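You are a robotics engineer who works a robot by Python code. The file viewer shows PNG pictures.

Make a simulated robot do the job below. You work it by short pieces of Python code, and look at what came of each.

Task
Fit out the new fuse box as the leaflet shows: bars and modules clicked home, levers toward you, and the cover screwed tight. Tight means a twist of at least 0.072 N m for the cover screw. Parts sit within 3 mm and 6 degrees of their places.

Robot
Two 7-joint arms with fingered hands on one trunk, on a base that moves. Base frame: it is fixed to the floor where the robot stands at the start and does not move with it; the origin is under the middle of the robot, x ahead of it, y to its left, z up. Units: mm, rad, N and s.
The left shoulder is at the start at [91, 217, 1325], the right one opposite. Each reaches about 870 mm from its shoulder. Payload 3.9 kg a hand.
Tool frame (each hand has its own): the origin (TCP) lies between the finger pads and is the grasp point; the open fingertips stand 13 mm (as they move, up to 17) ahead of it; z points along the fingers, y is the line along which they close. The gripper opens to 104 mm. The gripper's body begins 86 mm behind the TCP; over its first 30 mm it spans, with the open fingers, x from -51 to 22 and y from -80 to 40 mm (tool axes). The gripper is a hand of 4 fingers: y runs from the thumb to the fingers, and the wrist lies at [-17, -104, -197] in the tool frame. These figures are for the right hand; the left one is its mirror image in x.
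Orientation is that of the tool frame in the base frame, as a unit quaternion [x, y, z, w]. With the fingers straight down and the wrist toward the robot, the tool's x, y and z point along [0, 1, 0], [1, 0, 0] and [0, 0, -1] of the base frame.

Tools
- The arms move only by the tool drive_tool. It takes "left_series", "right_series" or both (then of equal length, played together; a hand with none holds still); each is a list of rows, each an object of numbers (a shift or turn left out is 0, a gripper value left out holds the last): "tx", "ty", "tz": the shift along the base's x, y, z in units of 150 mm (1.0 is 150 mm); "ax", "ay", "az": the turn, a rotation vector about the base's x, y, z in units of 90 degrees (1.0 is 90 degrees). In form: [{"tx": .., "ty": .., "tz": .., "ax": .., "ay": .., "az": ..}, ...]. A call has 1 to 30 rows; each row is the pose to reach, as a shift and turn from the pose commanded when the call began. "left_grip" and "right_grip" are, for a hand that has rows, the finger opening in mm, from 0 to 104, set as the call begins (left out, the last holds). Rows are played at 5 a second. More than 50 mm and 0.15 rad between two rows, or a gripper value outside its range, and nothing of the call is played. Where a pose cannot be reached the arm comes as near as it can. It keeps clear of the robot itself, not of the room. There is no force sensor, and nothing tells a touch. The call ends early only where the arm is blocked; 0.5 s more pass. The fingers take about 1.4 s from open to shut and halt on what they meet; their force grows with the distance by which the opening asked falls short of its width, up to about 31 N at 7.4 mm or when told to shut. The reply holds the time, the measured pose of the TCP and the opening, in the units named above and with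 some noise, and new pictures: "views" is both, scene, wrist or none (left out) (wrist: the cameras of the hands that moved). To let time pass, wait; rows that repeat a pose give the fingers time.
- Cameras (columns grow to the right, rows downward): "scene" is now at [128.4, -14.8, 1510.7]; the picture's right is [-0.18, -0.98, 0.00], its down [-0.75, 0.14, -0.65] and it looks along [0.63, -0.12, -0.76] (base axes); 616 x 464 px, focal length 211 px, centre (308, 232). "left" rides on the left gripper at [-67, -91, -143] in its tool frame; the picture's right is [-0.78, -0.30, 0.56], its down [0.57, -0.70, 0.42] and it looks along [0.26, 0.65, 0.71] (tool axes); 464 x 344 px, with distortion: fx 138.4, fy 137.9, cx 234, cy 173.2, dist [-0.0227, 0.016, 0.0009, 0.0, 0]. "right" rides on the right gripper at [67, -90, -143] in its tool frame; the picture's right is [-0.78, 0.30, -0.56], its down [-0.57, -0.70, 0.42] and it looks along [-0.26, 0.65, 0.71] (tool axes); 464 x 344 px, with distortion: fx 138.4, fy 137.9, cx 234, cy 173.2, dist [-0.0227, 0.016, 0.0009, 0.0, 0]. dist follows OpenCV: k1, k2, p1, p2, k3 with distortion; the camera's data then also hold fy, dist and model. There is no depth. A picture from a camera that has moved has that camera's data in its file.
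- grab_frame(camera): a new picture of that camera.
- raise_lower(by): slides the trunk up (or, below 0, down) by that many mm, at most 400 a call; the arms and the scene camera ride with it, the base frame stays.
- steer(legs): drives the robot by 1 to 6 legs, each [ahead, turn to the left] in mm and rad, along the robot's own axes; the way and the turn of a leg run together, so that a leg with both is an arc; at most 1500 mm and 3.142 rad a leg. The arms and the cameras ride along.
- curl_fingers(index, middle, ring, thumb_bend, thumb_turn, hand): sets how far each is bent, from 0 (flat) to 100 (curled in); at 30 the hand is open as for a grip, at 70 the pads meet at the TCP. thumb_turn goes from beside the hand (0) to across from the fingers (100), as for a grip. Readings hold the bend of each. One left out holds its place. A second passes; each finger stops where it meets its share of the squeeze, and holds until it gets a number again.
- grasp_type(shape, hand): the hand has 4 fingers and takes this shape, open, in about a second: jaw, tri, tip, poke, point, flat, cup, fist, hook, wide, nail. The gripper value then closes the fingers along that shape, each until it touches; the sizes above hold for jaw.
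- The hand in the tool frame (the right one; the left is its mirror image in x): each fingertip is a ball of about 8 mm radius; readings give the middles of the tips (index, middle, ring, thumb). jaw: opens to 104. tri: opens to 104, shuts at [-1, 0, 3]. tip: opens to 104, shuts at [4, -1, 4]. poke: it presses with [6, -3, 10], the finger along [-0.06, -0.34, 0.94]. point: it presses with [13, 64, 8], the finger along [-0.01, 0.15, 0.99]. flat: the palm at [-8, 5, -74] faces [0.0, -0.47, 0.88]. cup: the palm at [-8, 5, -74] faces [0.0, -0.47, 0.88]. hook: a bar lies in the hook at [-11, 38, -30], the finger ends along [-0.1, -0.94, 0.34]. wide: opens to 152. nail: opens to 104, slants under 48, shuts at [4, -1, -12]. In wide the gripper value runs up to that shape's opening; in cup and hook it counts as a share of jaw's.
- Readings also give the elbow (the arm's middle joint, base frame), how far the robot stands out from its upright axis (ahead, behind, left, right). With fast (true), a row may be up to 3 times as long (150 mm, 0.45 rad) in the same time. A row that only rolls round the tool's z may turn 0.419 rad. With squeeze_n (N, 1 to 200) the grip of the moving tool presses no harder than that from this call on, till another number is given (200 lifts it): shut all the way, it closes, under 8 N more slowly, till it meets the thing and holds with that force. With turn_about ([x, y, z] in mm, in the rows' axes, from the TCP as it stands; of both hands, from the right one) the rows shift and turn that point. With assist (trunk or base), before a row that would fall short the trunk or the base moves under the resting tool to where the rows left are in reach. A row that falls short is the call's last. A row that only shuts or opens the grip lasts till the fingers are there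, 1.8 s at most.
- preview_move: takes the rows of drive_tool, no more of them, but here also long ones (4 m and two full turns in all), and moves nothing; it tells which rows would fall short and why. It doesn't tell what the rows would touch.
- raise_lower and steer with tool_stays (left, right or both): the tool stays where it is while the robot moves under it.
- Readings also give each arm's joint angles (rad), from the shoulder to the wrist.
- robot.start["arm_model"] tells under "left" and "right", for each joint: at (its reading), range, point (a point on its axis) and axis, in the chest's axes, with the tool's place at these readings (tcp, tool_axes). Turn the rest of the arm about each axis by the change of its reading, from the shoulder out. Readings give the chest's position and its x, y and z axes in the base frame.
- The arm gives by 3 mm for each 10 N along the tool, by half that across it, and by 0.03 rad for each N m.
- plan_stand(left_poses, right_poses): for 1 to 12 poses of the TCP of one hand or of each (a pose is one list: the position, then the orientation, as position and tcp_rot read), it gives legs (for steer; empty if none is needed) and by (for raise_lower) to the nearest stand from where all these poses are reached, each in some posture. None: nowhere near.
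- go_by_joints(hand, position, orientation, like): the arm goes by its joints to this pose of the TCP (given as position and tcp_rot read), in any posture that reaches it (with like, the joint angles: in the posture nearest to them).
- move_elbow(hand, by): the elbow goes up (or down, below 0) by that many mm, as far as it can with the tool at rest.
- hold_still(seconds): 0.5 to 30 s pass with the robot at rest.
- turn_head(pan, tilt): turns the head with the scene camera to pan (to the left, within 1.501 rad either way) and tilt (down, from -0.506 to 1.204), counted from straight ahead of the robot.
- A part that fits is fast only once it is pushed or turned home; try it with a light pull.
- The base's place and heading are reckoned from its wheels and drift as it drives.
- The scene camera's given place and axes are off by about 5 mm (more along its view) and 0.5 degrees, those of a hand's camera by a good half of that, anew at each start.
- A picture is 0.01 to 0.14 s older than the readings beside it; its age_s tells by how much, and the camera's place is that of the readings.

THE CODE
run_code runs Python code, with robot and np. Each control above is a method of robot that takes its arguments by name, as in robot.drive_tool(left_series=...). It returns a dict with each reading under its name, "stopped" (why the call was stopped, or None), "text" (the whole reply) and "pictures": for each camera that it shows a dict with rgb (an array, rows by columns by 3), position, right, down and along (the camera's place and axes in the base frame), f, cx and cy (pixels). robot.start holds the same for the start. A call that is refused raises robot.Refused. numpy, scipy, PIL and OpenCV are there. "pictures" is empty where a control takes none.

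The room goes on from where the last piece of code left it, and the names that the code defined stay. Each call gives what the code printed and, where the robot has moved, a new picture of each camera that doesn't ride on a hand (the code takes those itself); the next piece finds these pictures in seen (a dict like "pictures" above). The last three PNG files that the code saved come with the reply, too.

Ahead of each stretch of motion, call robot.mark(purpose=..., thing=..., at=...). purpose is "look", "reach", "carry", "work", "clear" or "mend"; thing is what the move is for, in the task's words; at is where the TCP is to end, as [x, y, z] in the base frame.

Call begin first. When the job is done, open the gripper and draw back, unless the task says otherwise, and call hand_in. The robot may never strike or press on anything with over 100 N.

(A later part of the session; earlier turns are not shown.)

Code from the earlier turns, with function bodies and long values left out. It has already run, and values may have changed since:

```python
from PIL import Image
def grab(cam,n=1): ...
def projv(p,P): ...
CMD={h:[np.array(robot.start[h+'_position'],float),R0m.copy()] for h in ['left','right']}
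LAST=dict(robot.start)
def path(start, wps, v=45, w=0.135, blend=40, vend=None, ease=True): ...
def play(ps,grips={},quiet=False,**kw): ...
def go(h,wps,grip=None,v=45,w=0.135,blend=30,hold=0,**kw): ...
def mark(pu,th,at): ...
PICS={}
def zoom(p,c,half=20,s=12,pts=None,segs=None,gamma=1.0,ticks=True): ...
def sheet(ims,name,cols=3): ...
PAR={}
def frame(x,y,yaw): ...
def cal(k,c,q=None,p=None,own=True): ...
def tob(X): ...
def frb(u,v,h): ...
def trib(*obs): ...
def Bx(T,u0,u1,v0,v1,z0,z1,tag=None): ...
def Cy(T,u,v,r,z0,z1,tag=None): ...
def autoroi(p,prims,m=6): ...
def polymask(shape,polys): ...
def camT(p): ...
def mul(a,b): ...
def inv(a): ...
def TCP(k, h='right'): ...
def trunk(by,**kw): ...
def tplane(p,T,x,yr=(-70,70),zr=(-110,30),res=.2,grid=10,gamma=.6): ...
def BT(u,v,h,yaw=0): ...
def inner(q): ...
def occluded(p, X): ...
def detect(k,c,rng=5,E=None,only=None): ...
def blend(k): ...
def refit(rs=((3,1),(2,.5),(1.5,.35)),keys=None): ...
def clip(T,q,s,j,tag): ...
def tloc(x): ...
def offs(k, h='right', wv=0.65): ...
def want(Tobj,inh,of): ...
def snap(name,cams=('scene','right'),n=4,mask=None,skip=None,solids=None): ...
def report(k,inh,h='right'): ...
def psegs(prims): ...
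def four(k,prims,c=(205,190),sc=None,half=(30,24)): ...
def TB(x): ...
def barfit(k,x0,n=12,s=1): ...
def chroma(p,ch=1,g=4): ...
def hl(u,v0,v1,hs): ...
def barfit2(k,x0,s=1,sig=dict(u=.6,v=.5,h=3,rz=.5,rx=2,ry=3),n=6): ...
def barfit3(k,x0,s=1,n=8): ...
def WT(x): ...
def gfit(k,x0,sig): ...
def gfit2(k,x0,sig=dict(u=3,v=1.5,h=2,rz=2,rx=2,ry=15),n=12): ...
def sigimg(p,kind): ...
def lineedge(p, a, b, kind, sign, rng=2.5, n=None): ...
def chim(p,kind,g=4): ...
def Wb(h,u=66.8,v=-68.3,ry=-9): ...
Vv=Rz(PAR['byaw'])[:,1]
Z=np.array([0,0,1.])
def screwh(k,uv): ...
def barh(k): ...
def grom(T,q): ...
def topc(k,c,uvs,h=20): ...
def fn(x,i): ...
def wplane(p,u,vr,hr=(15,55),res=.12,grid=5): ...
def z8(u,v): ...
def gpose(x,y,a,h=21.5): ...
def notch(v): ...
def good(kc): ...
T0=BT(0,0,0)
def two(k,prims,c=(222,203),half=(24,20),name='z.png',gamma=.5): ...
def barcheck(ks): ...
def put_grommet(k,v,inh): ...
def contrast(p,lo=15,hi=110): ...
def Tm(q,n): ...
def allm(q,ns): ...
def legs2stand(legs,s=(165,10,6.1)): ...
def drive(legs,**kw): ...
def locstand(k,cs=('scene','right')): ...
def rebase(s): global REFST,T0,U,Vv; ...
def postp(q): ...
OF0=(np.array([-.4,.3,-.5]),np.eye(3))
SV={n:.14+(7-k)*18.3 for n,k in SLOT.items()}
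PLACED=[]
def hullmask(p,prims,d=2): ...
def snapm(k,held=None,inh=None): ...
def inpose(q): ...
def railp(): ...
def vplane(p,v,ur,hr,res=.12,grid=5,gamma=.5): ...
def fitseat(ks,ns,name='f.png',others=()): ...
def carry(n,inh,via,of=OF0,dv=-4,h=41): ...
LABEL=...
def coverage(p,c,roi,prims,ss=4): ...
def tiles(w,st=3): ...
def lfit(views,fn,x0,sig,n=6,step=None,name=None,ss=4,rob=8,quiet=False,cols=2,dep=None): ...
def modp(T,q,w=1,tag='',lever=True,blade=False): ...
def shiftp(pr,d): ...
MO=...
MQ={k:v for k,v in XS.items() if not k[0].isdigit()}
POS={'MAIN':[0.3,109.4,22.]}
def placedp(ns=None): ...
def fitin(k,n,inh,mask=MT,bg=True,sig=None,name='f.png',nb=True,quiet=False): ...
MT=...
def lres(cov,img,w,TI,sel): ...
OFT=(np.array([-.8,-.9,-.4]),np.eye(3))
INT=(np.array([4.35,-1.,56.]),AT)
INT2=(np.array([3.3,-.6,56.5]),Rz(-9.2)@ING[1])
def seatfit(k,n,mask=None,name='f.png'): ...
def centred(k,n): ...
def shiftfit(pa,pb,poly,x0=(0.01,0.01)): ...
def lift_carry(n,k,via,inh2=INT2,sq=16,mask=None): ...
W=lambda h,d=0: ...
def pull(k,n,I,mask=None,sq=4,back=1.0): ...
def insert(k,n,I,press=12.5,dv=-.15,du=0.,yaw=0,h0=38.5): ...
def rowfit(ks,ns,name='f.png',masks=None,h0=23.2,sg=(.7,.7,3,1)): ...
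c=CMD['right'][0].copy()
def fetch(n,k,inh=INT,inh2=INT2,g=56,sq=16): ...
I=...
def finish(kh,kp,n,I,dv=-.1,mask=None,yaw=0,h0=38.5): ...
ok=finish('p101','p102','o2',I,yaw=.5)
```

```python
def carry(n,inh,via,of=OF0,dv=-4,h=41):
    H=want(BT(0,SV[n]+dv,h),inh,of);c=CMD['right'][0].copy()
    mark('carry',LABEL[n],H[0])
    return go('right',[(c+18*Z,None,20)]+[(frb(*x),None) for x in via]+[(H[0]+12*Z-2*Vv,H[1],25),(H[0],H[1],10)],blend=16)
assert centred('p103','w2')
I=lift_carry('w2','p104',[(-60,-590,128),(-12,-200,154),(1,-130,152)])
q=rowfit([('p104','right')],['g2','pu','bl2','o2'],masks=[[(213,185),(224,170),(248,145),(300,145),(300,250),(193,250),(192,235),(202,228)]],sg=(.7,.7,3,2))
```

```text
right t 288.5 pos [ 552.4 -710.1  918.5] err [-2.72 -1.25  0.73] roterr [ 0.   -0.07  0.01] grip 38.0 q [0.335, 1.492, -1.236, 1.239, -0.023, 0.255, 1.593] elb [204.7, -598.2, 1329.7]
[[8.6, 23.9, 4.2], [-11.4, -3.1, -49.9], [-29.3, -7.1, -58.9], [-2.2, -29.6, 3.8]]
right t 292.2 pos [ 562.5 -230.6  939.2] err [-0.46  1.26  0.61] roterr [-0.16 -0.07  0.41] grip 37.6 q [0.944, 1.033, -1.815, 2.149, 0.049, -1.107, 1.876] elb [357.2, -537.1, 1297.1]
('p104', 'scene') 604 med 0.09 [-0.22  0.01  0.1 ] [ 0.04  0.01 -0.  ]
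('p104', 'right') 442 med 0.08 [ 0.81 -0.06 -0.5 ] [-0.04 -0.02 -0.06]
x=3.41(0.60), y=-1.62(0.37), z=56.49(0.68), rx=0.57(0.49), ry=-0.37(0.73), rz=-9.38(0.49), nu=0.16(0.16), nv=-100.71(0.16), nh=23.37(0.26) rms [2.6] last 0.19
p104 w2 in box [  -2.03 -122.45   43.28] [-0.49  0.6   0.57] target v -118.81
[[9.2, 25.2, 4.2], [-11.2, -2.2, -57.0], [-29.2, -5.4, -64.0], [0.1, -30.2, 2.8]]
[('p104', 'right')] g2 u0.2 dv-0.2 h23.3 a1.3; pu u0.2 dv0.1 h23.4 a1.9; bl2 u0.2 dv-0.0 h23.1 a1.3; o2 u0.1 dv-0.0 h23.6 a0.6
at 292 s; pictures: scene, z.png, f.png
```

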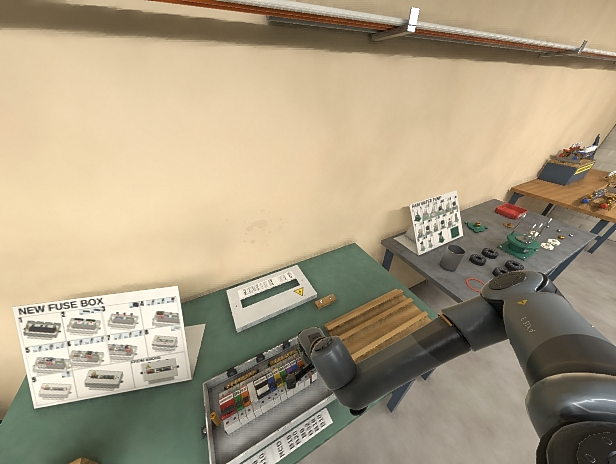

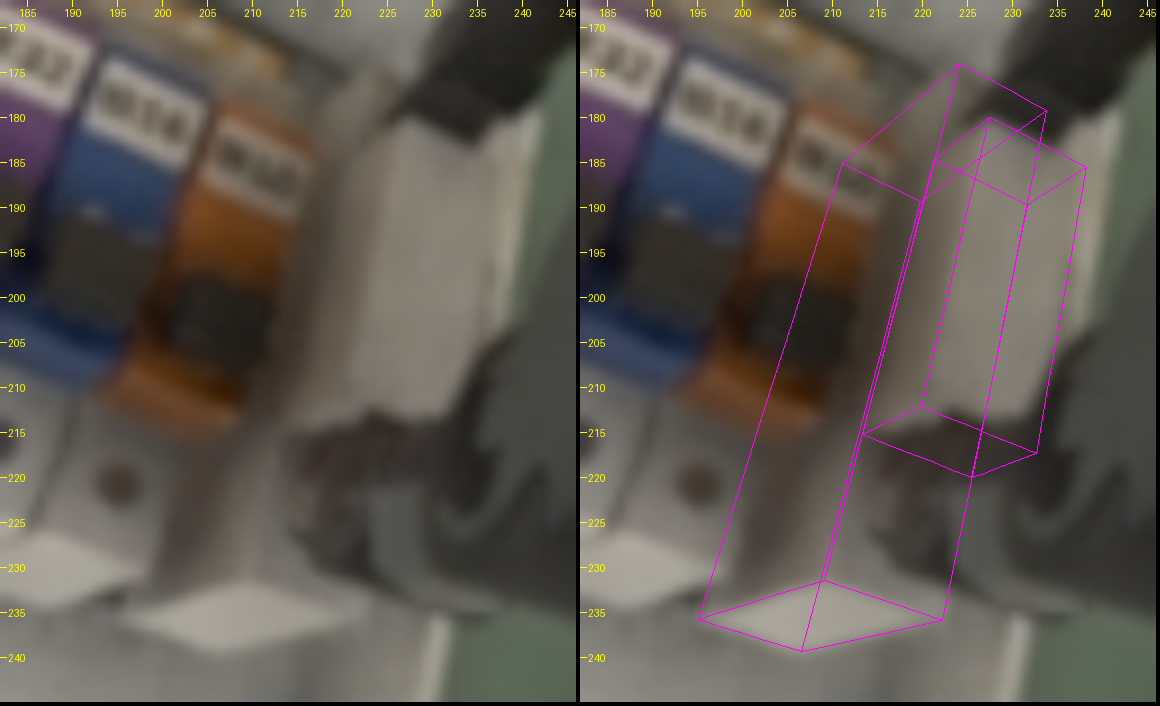

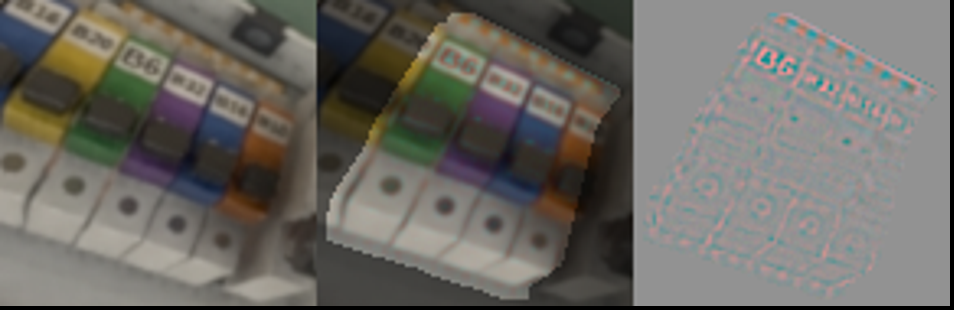

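```python
ok=finish('p104','p105','w2',I,dv=-.25,yaw=.1)
zoom(cal('p105','right'),(205,205),(42,42),10,gamma=.7).save('z.png')
```

```text
right t 293.7 pos [ 562.5 -230.2  926.2] err [-1.23 -1.2   1.87] roterr [ 0.09 -0.04 -0.01] grip 37.6 q [0.913, 1.005, -1.81, 2.105, 0.021, -1.096, 1.901] elb [357.5, -529.1, 1284.3]
right t 295.6 pos [ 564.3 -227.5  918.3] err [ 0.57  1.5  13.47] roterr [ 0.41 -0.21  0.24] grip 38.1 q [0.894, 0.984, -1.801, 2.066, 0.009, -1.075, 1.904] elb [357.3, -532.2, 1281.6]
module by readings [   3.13 -117.57   22.17] force ~42 N [[9.3, 23.8, 3.9], [-11.2, -2.2, -57.0], [-29.2, -5.4, -64.0], [-0.8, -30.1, 1.1]]
('p105a', 'scene') 605 med 0.09 [-0.15 -0.03  0.07] [ 0.04  0.01 -0.  ]
('p105a', 'right') 361 med 0.08 [-0.35  0.22 -1.  ] [-0.18 -0.13 -0.04]
true-cmd [-1.26  1.75 13.39] free [-2.46  0.33  0.88]
[('p105a', 'right')] bl2 u0.0 dv-0.1 h23.4 a1.2; o2 u0.1 dv0.1 h23.4 a0.7; w2 u0.3 dv-0.1 h22.4 a1.3
right t 297.7 pos [ 563.  -229.4  921.4] err [-0.73 -0.4  -0.72] roterr [0.02 0.21 0.16] grip 39.1 q [0.906, 0.995, -1.817, 2.084, 0.01, -1.087, 1.908] elb [355.9, -532.6, 1282.6]
('p105', 'scene') 602 med 0.09 [-0.13 -0.03  0.16] [0.04 0.01 0.01]
('p105', 'right') 366 med 0.07 [-0.16  0.35 -0.41] [-0.1  -0.02 -0.05]
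true-cmd [-2.27 -0.77 -1.66] [   0.33 -124.16   80.77] [[9.4, 25.7, 4.1], [-11.5, -3.2, -52.1], [-30.1, -5.8, -60.3], [-1.9, -31.5, 2.4]]
[('p105', 'right')] bl2 u0.1 dv-0.1 h23.3 a1.4; o2 u-0.0 dv0.1 h23.9 a0.5; w2 u-0.1 dv-0.3 h25.2 a1.0
CAME UP?
at 298 s; pictures: scene, g.png, z.png
```

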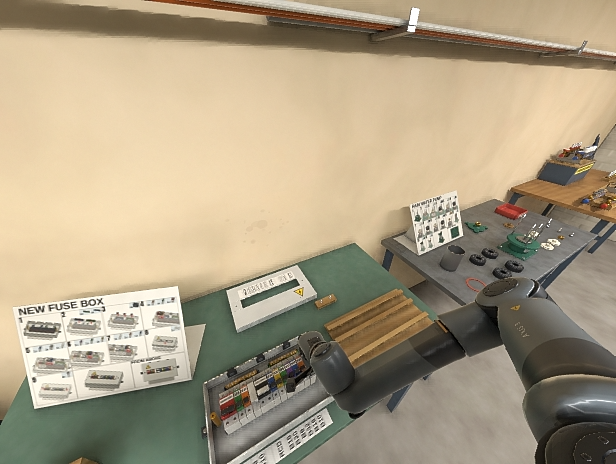

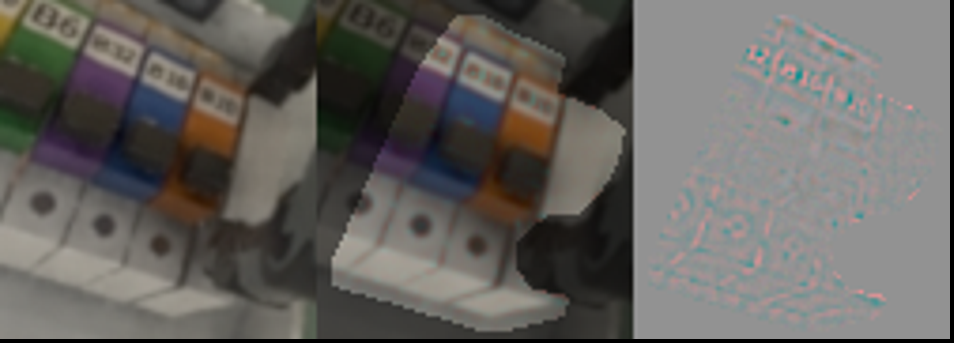

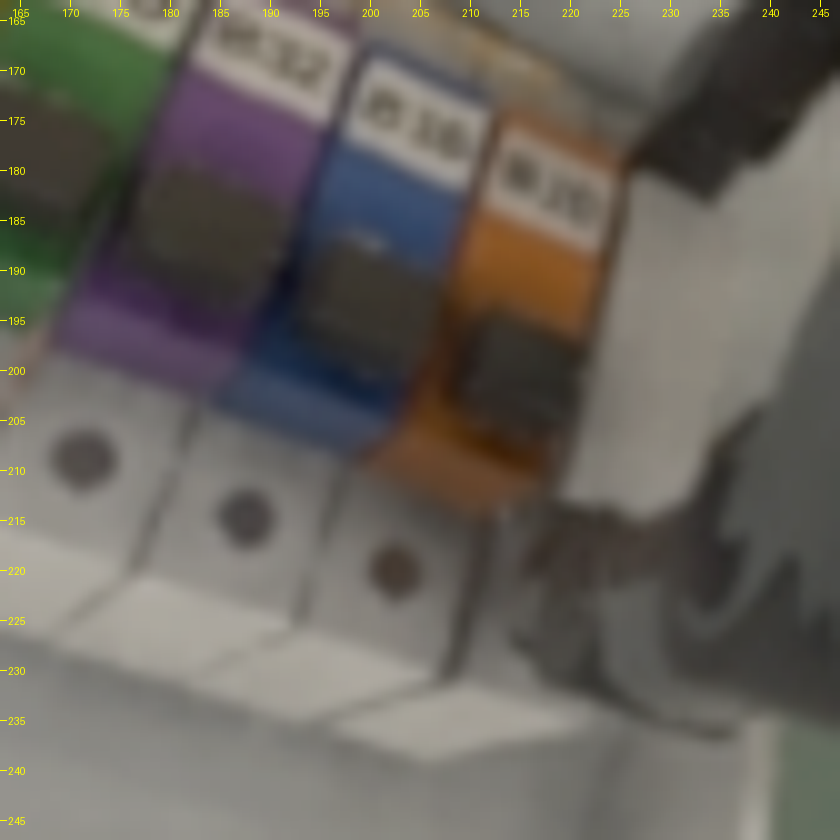

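```python
print(tob(TCP('p105a')[0]),tob(TCP('p105')[0]))
ims=[]
for k in['p105a','p105']:
    p=contrast(cal(k,'right'),30,190)
    ims+=[zoom(p,(212,207),(30,36),11),zoom(p,(212,207),(30,36),11,segs=psegs(modp(BT(0.1,SV['w2']-.1,23.3,.5),MQ,1,'m',False)+placedp(['o2'])[:2]))]
sheet([ims[0],ims[2],ims[1],ims[3]],'z.png',2)
for h0 in(22,24,26): rowfit([('p105','right')],['o2','w2'],masks=[MT],sg=(.5,.5,3,2),h0=dict(o2=23.3,w2=h0),name=None)
```

```text
[   1.34 -121.64   78.54] [   0.33 -124.16   80.77]
[('p105', 'right')] o2 u0.0 dv0.1 h23.8 a0.5; w2 u-0.0 dv-0.3 h24.9 a0.9
[('p105', 'right')] o2 u-0.0 dv0.1 h23.8 a0.5; w2 u-0.1 dv-0.3 h25.1 a1.0
[('p105', 'right')] o2 u0.0 dv0.1 h23.8 a0.6; w2 u-0.1 dv-0.2 h25.5 a0.8
at 298 s; pictures: z.png
```

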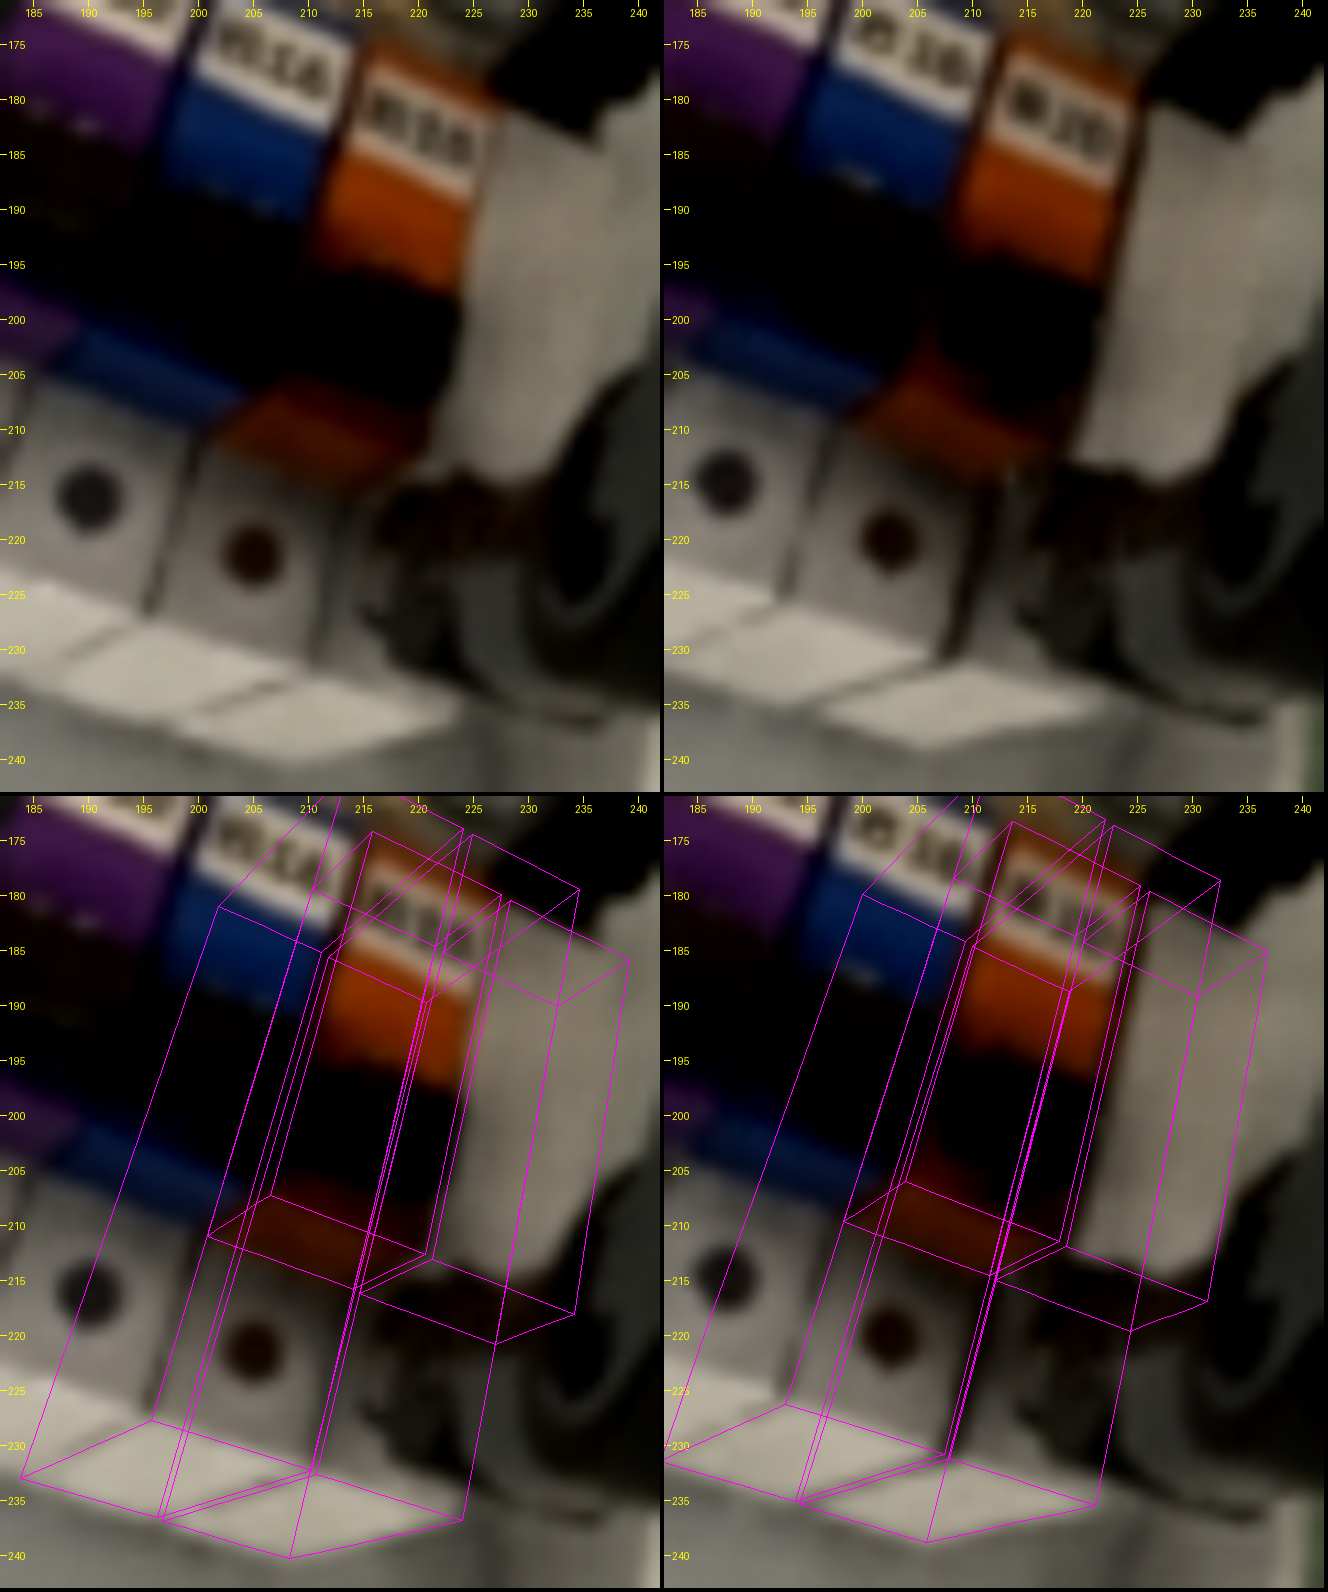

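```python
c=CMD['right'][0].copy()
r=go('right',[(c+1*Vv-.5*Z,None,.6),(c+1.2*Vv+3*Z,None,1.8)],blend=0,grip=36,squeeze_n=2.5)
snapm('p106','w2',I);print('true-cmd',offs('p106',wv=1)[0]@T0[1],tob(TCP('p106')[0]),LAST['right_fingertips'])
for h0 in(23,27): rowfit([('p106','right')],['o2','w2'],masks=[MT],sg=(.5,.5,3,2),h0=dict(o2=23.3,w2=h0),name=None)
p=contrast(cal('p106','right'),30,190)
sheet([zoom(p,(212,207),(30,36),11),zoom(p,(212,207),(30,36),11,segs=psegs(modp(BT(0.1,SV['w2']-.1,23.3,.5),MQ,1,'m',False)+placedp(['o2'])[:2]))],'z.png',2)
```

```text
right t 298.7 pos [ 561.8 -230.2  923.7] err [-1.79 -2.4  -1.42] roterr [0.09 0.12 0.16] grip 38.8 q [0.909, 0.997, -1.813, 2.093, 0.016, -1.094, 1.904] elb [356.1, -533.0, 1282.6]
('p106', 'scene') 600 med 0.10 [-0.16 -0.02  0.2 ] [0.04 0.01 0.  ]
('p106', 'right') 360 med 0.07 [ 0.21 -0.87 -0.17] [-0.11 -0.04 -0.1 ]
true-cmd [-1.98 -1.32 -1.64] [   0.61 -123.51   83.79] [[9.3, 26.1, 3.8], [-11.4, -2.7, -50.9], [-29.8, -6.9, -59.4], [-1.9, -31.5, 2.4]]
[('p106', 'right')] o2 u0.1 dv-0.1 h23.4 a0.4; w2 u0.1 dv-0.8 h22.7 a0.7
[('p106', 'right')] o2 u-0.0 dv-0.0 h23.5 a0.4; w2 u0.2 dv-0.8 h22.7 a0.9
at 299 s; pictures: scene, z.png
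```

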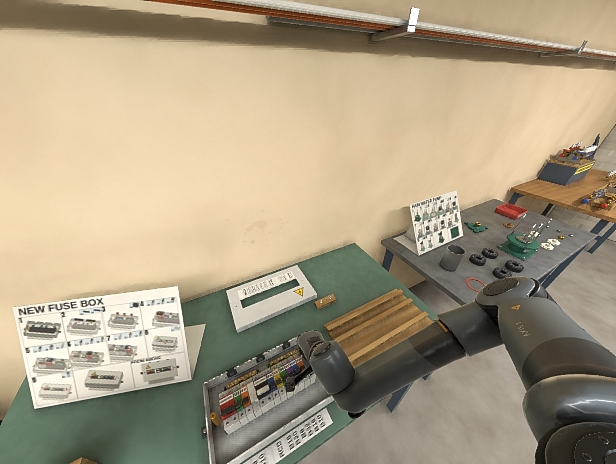

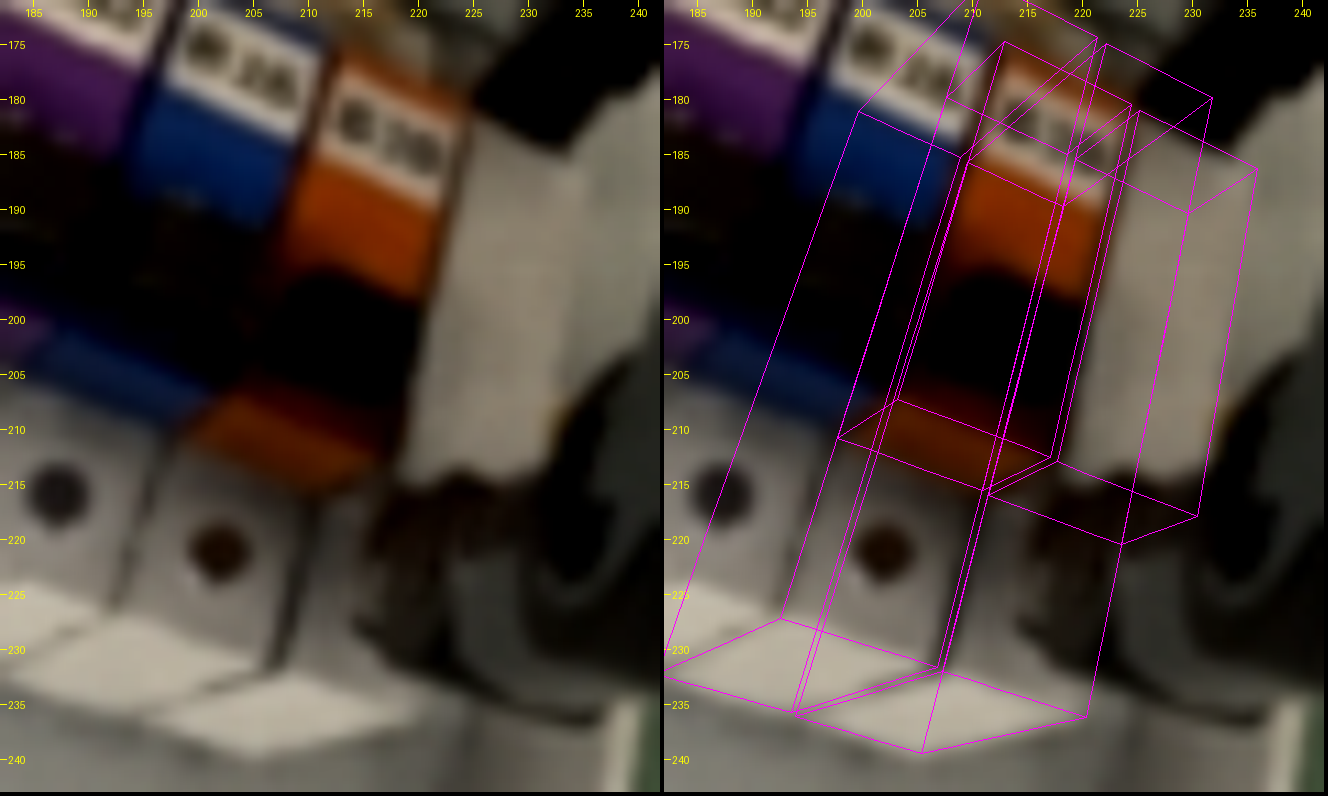

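```python
PLACED.append('w2');POS['w2']=[.1,SV['w2']-.3,23.2,.8]
pl=grab('left',4);PL106=pl
sheet([zoom(PICS['p45']['scene'],(90,420),(90,44),7),Image.fromarray(PICS['p46']['right']['rgb']).resize((1160,860),Image.LANCZOS)],'a.png',1)
sheet([Image.fromarray(p['rgb']).resize((928,688),Image.LANCZOS) for p in(PICS['p1']['left'],PICS['p2']['left'],PICS['p6']['left'],pl)],'b.png',2)
```

```text
at 299 s; pictures: a.png, b.png
```

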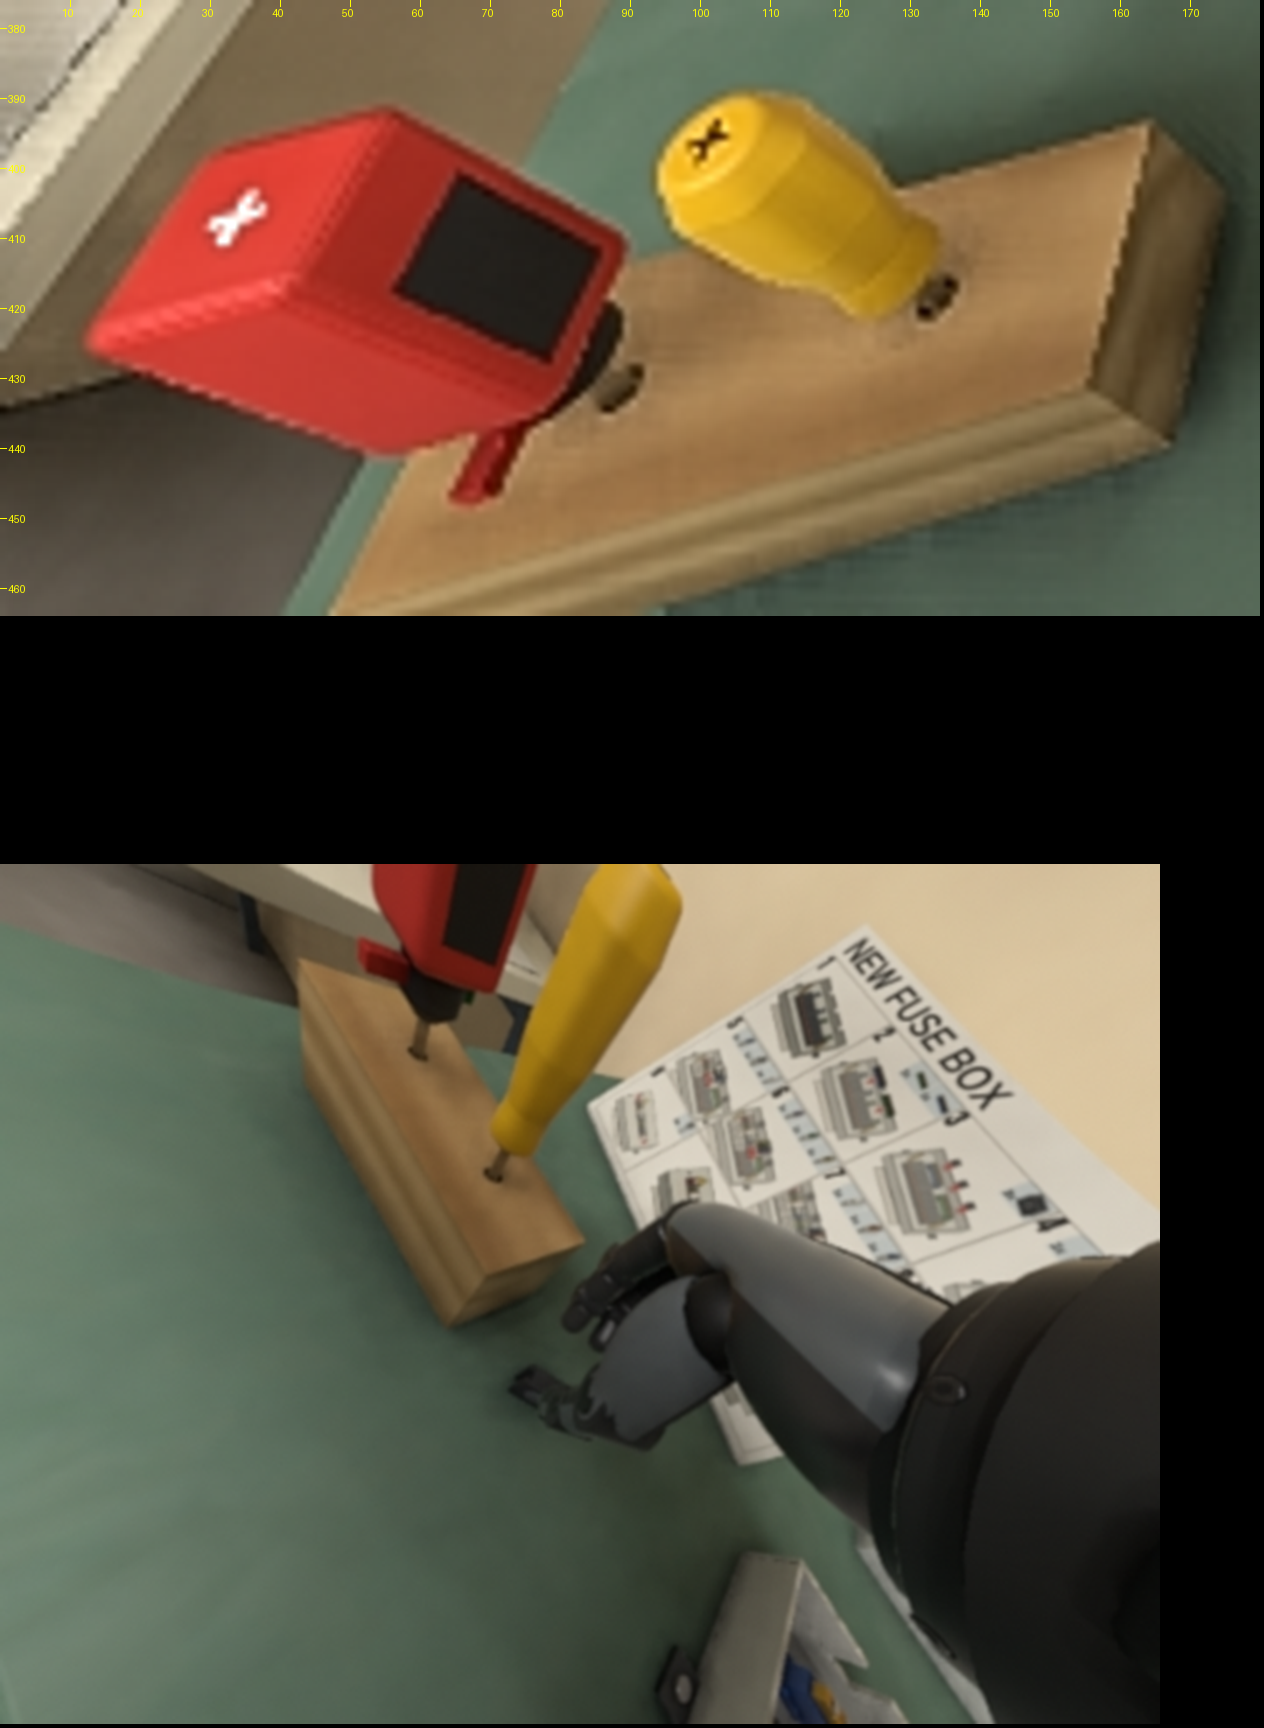

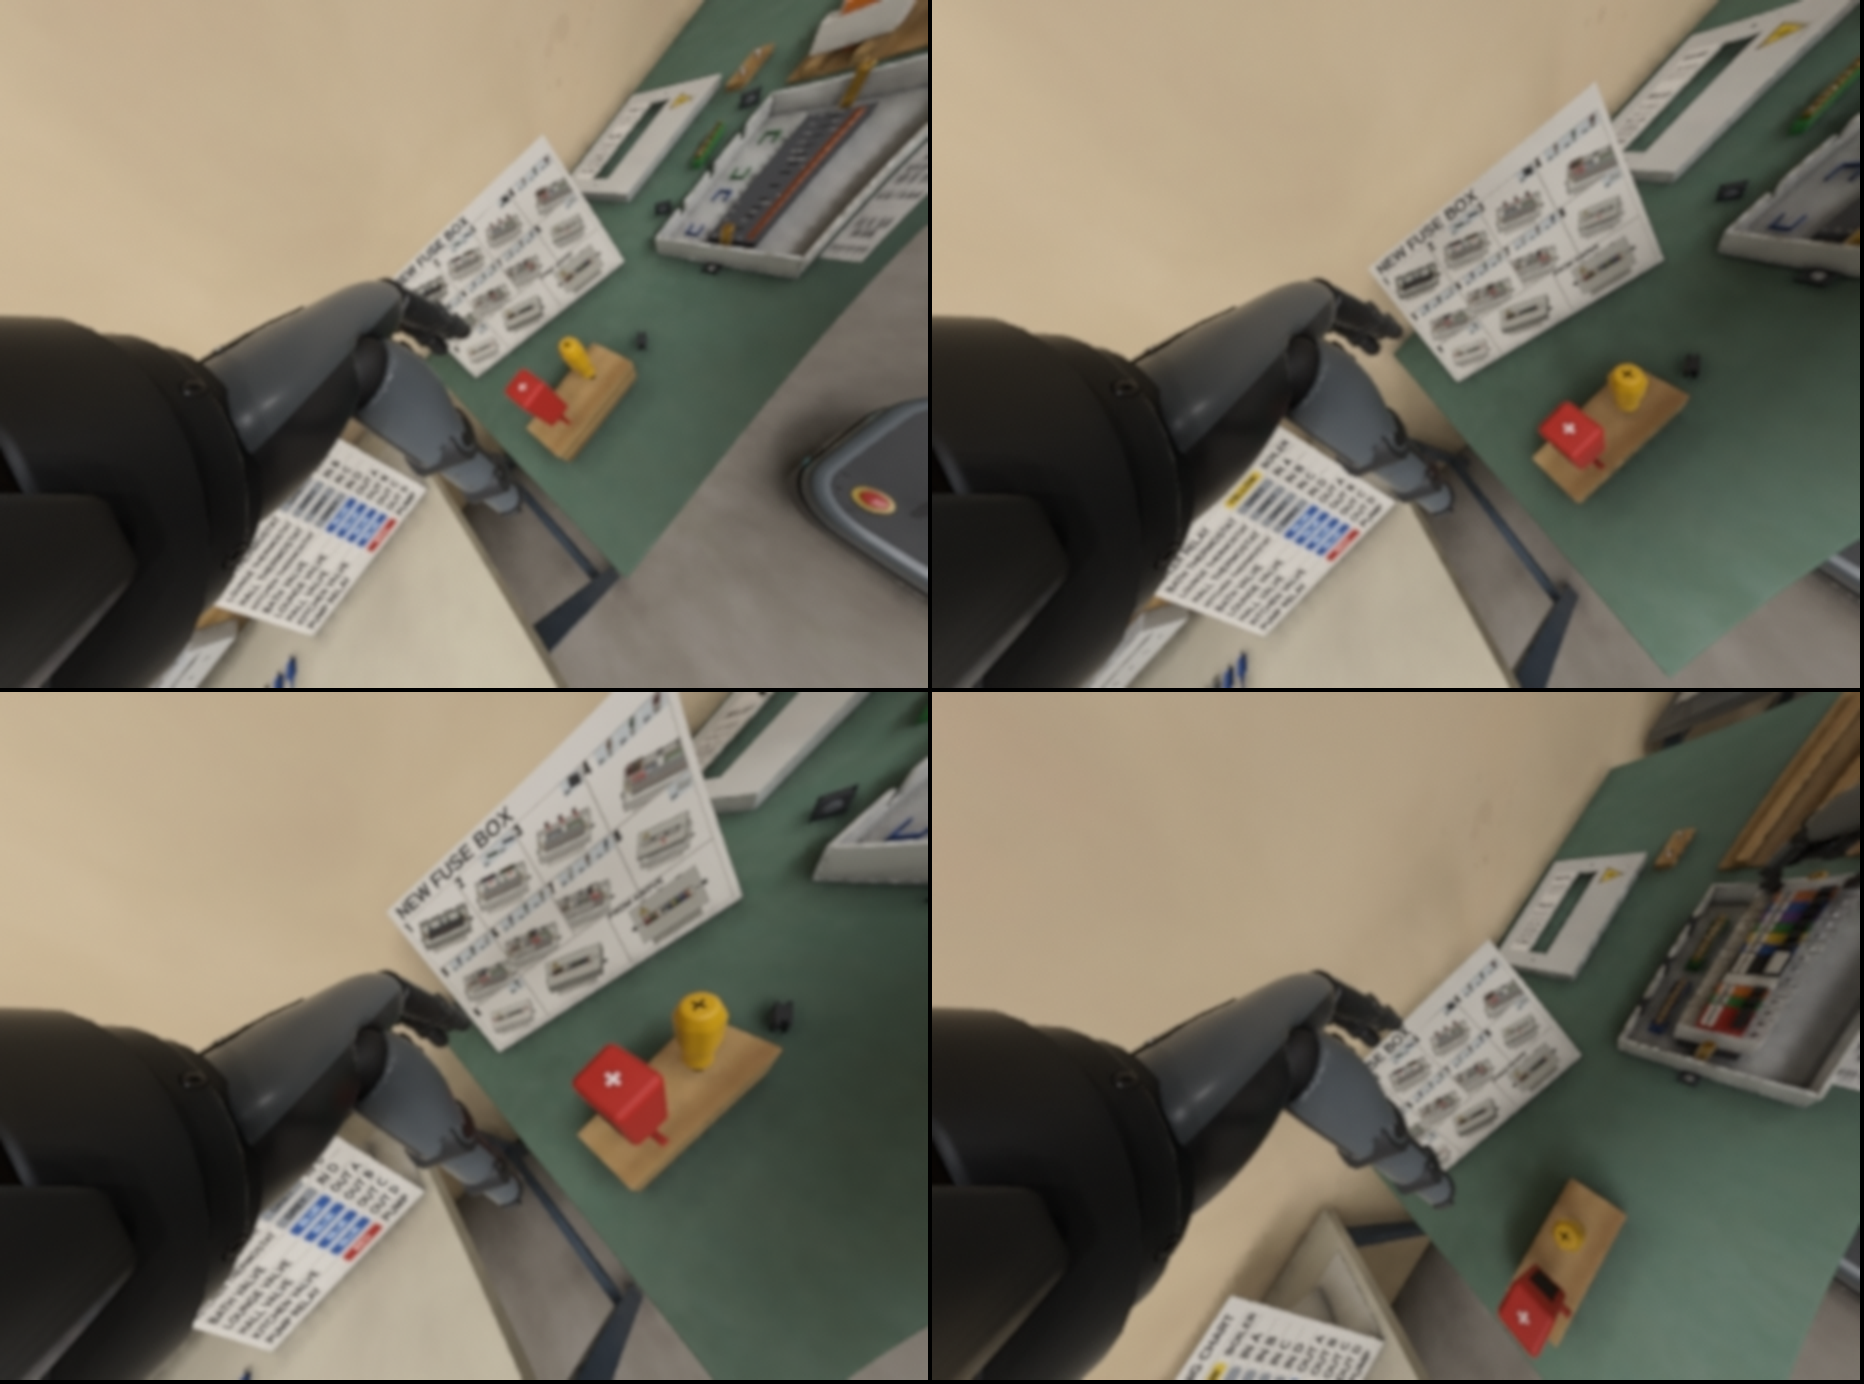

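```python
print('foot',trib(('p45','right',(490/3,220/3)),('p49','right',(663/3,391/3)),('p50','right',(400/3,266/3))))
print('cover',tob([PAR['cx'],PAR['cy'],PAR['tz']]),PAR['cyaw']-PAR['byaw'])
Lf=frame(PAR['lx'],PAR['ly'],PAR['lyaw']);a=np.radians(PAR['ltilt'])
print('leaf',tob(Lf(0,-PAR['lW']/2,PAR['tz']+5)),tob(Lf(PAR['lH']*np.sin(a),-PAR['lW']/2,PAR['tz']+5+PAR['lH']*np.cos(a))))
ims=[]
for k in['p20','p21','p22','p34','p35','p40','p41','p42','p51','p62','p80','p74']:
    p=cal(k,'right');X=frb(199,-310,15);d=np.linalg.norm(X-p['position']);uv=projv(p,X)[0];print(k,tob(p['position']),round(d),uv)
    hx=int(np.clip(138*70/d*1.3,25,90));ims.append(zoom(p,uv,(hx,int(hx*.75)),240/hx,gamma=.8))
sheet(ims,'z.png',4)
print(tob(np.array(LAST['chest position'])),LAST['trunk travel left (down, up)'],LAST['stands out'])
```

```text
foot (array([330.33, 151.8 ,   1.76]), [0.4, 0.2, 0.4])
cover [ 338.32 -120.62    0.  ] 0.38037749330989
leaf [146.4  208.74   5.  ] [290.99 163.37 265.18]
p20 [ 250.66 -156.02  163.03] 220 [-19.78  67.69]
p21 [ 250.93 -156.55  163.7 ] 220 [-16.01  69.67]
p22 [ 152.61 -136.43  179.57] 244 [-10000.     -117.25]
p34 [ 154.68 -135.39  179.17] 244 [-10000.     -395.87]
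p35 [127.29 -37.15 159.75] 317 [-10000.  10000.]
p40 [  8.7   62.98 220.44] 466 [319.35 236.72]
p41 [ 166.76 -108.47  159.62] 250 [247.03 149.94]
p42 [ 166.49 -108.57  159.77] 250 [246.8  149.99]
p51 [ -26.18 -285.48  216.13] 303 [221.73 146.08]
p62 [ -15.64 -215.47  216.51] 309 [235.07 156.1 ]
p80 [ -17.02 -340.2   215.52] 296 [182.05 123.41]
p74 [ -16.79 -401.26  215.66] 308 [149.87 102.54]
[-406.53   69.9   534.21] [-827.0, 113.0] [511.0, 242.0, 568.0, 497.0]
at 299 s; pictures: z.png
```

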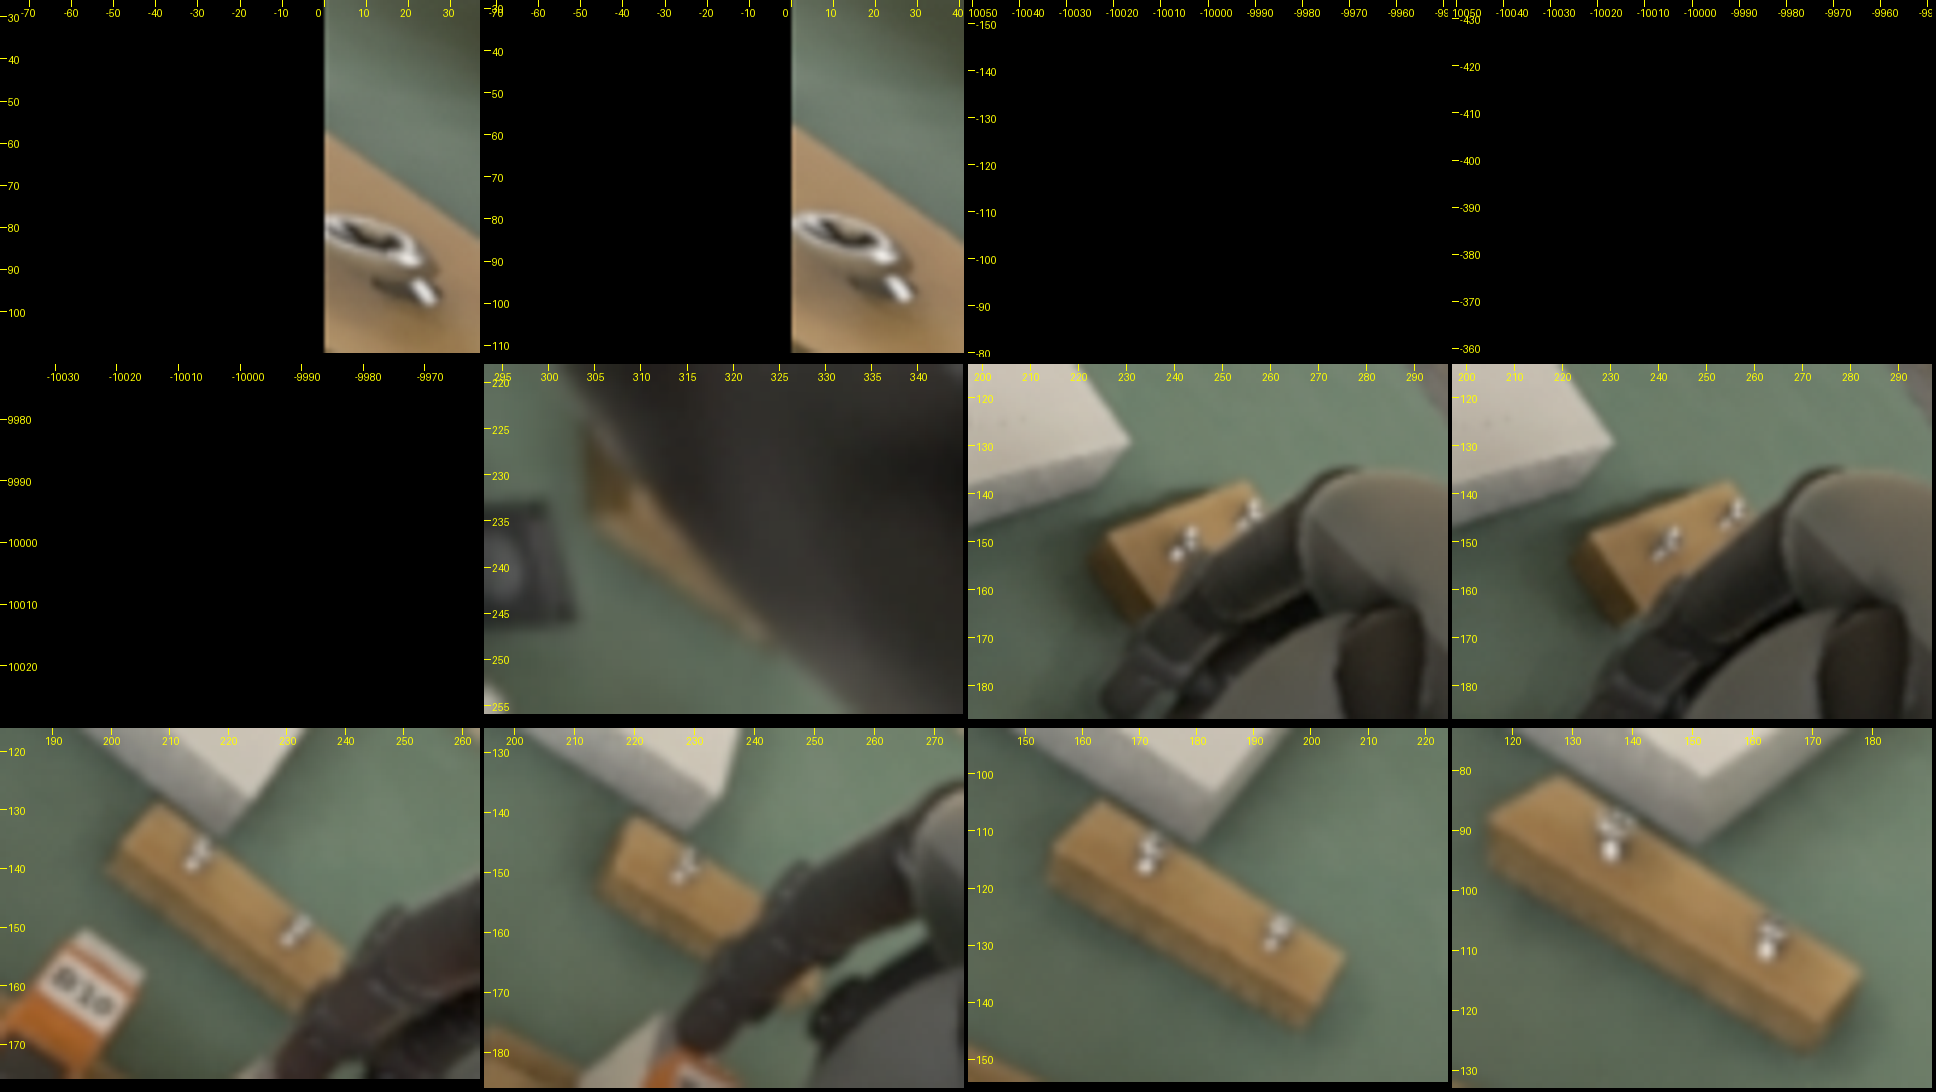

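```python
print(trib(('p80','right',(172,112.7)),('p74','right',(137.3,88)),('p41','right',(243,148.5)),('p51','right',(215.5,136.2)),('p20','right',(9,83))))
print(trib(('p80','right',(194.5,126)),('p74','right',(163.5,105.5)),('p41','right',(256.5,143)),('p51','right',(232.5,149.3))))
print('corner',trib(('p80','right',(163,104.5)),('p74','right',(128,80.5)),('p41','right',(225,148.5)),('p51','right',(208,128.7))),trib(('p80','right',(205.5,132)),('p74','right',(178,113.5))))
def scrp(T,q,tag=''): # origin at head top
    return [Cy(T,0,0,q['R'],-q['hh'],0,'hd'+tag),Cy(T,0,0,q['r'],-q['hh']-q['sl'],-q['hh'],'sh'+tag),Cy(T,0,0,q['rr'],-1,.03,'x'+tag)]
def holdp(q): return [Bx(BT(q['hu'],q['hv'],0,q['ha']),-q['hD']/2,q['hD']/2,-q['hW']/2,q['hW']/2,0,q['hH'],'hold')]+scrp(BT(q['u1'],q['v1'],q['z']),q,'1')+scrp(BT(q['u2'],q['v2'],q['z']),q,'2')
SQ=dict(hu=198,hv=-311,ha=0,hD=36,hW=100,hH=14,u1=198,v1=-286,u2=198,v2=-336,z=24,R=4,hh=3,r=2,sl=14,rr=2)
vs=[('p80',[]),('p74',[]),('p41',[[(228,200),(230,172),(243,153),(268,135),(300,135),(300,200)]]),('p51',[[(222,185),(240,152),(264,138),(290,138),(290,200)],[(175,165),(195,147),(210,157),(195,185)]]),('p20',[])]
views=[]
for k,mk in vs:
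    p=cal(k,'right');pr=holdp(SQ);m=np.maximum(polymask(p['rgb'].shape,mk) if mk else 0,1-hullmask(p,pr,4));views.append((p,'right',m,autoroi(p,pr,7)))
SQ=lfit(views,lambda q,i:holdp(q),SQ,{k:(3 if k[0] in'huvz' else 1) for k in SQ if k!='sl'},n=7,name='f.png',step=dict(r=.2,R=.2,rr=.2))
```

```text
(array([ 200.66, -287.8 ,   25.19]), [1.8, 0.7, 1.2, 0.9, 1.0])
(array([ 200.48, -331.69,   25.36]), [0.2, 0.3, 0.4, 0.1])
corner (array([ 216.05, -264.95,   14.87]), [0.3, 0.6, 0.2, 0.5]) (array([ 212.3 , -355.35,   17.21]), [0.2, 0.2])
hu=200.23(0.09), hv=-310.96(0.16), ha=0.24(0.18), hD=30.10(0.13), hW=90.55(0.30), hH=15.61(0.11), u1=198.93(0.10), v1=-287.38(0.14), u2=201.17(0.51), v2=-333.90(0.32), z=23.53(0.15), R=4.57(0.11), hh=0.95(0.24), r=1.73(0.12), rr=1.52(0.09) rms [3.2, 3.8, 4.2, 3.5, 4.0] last 0.54
at 299 s; pictures: f.png
```

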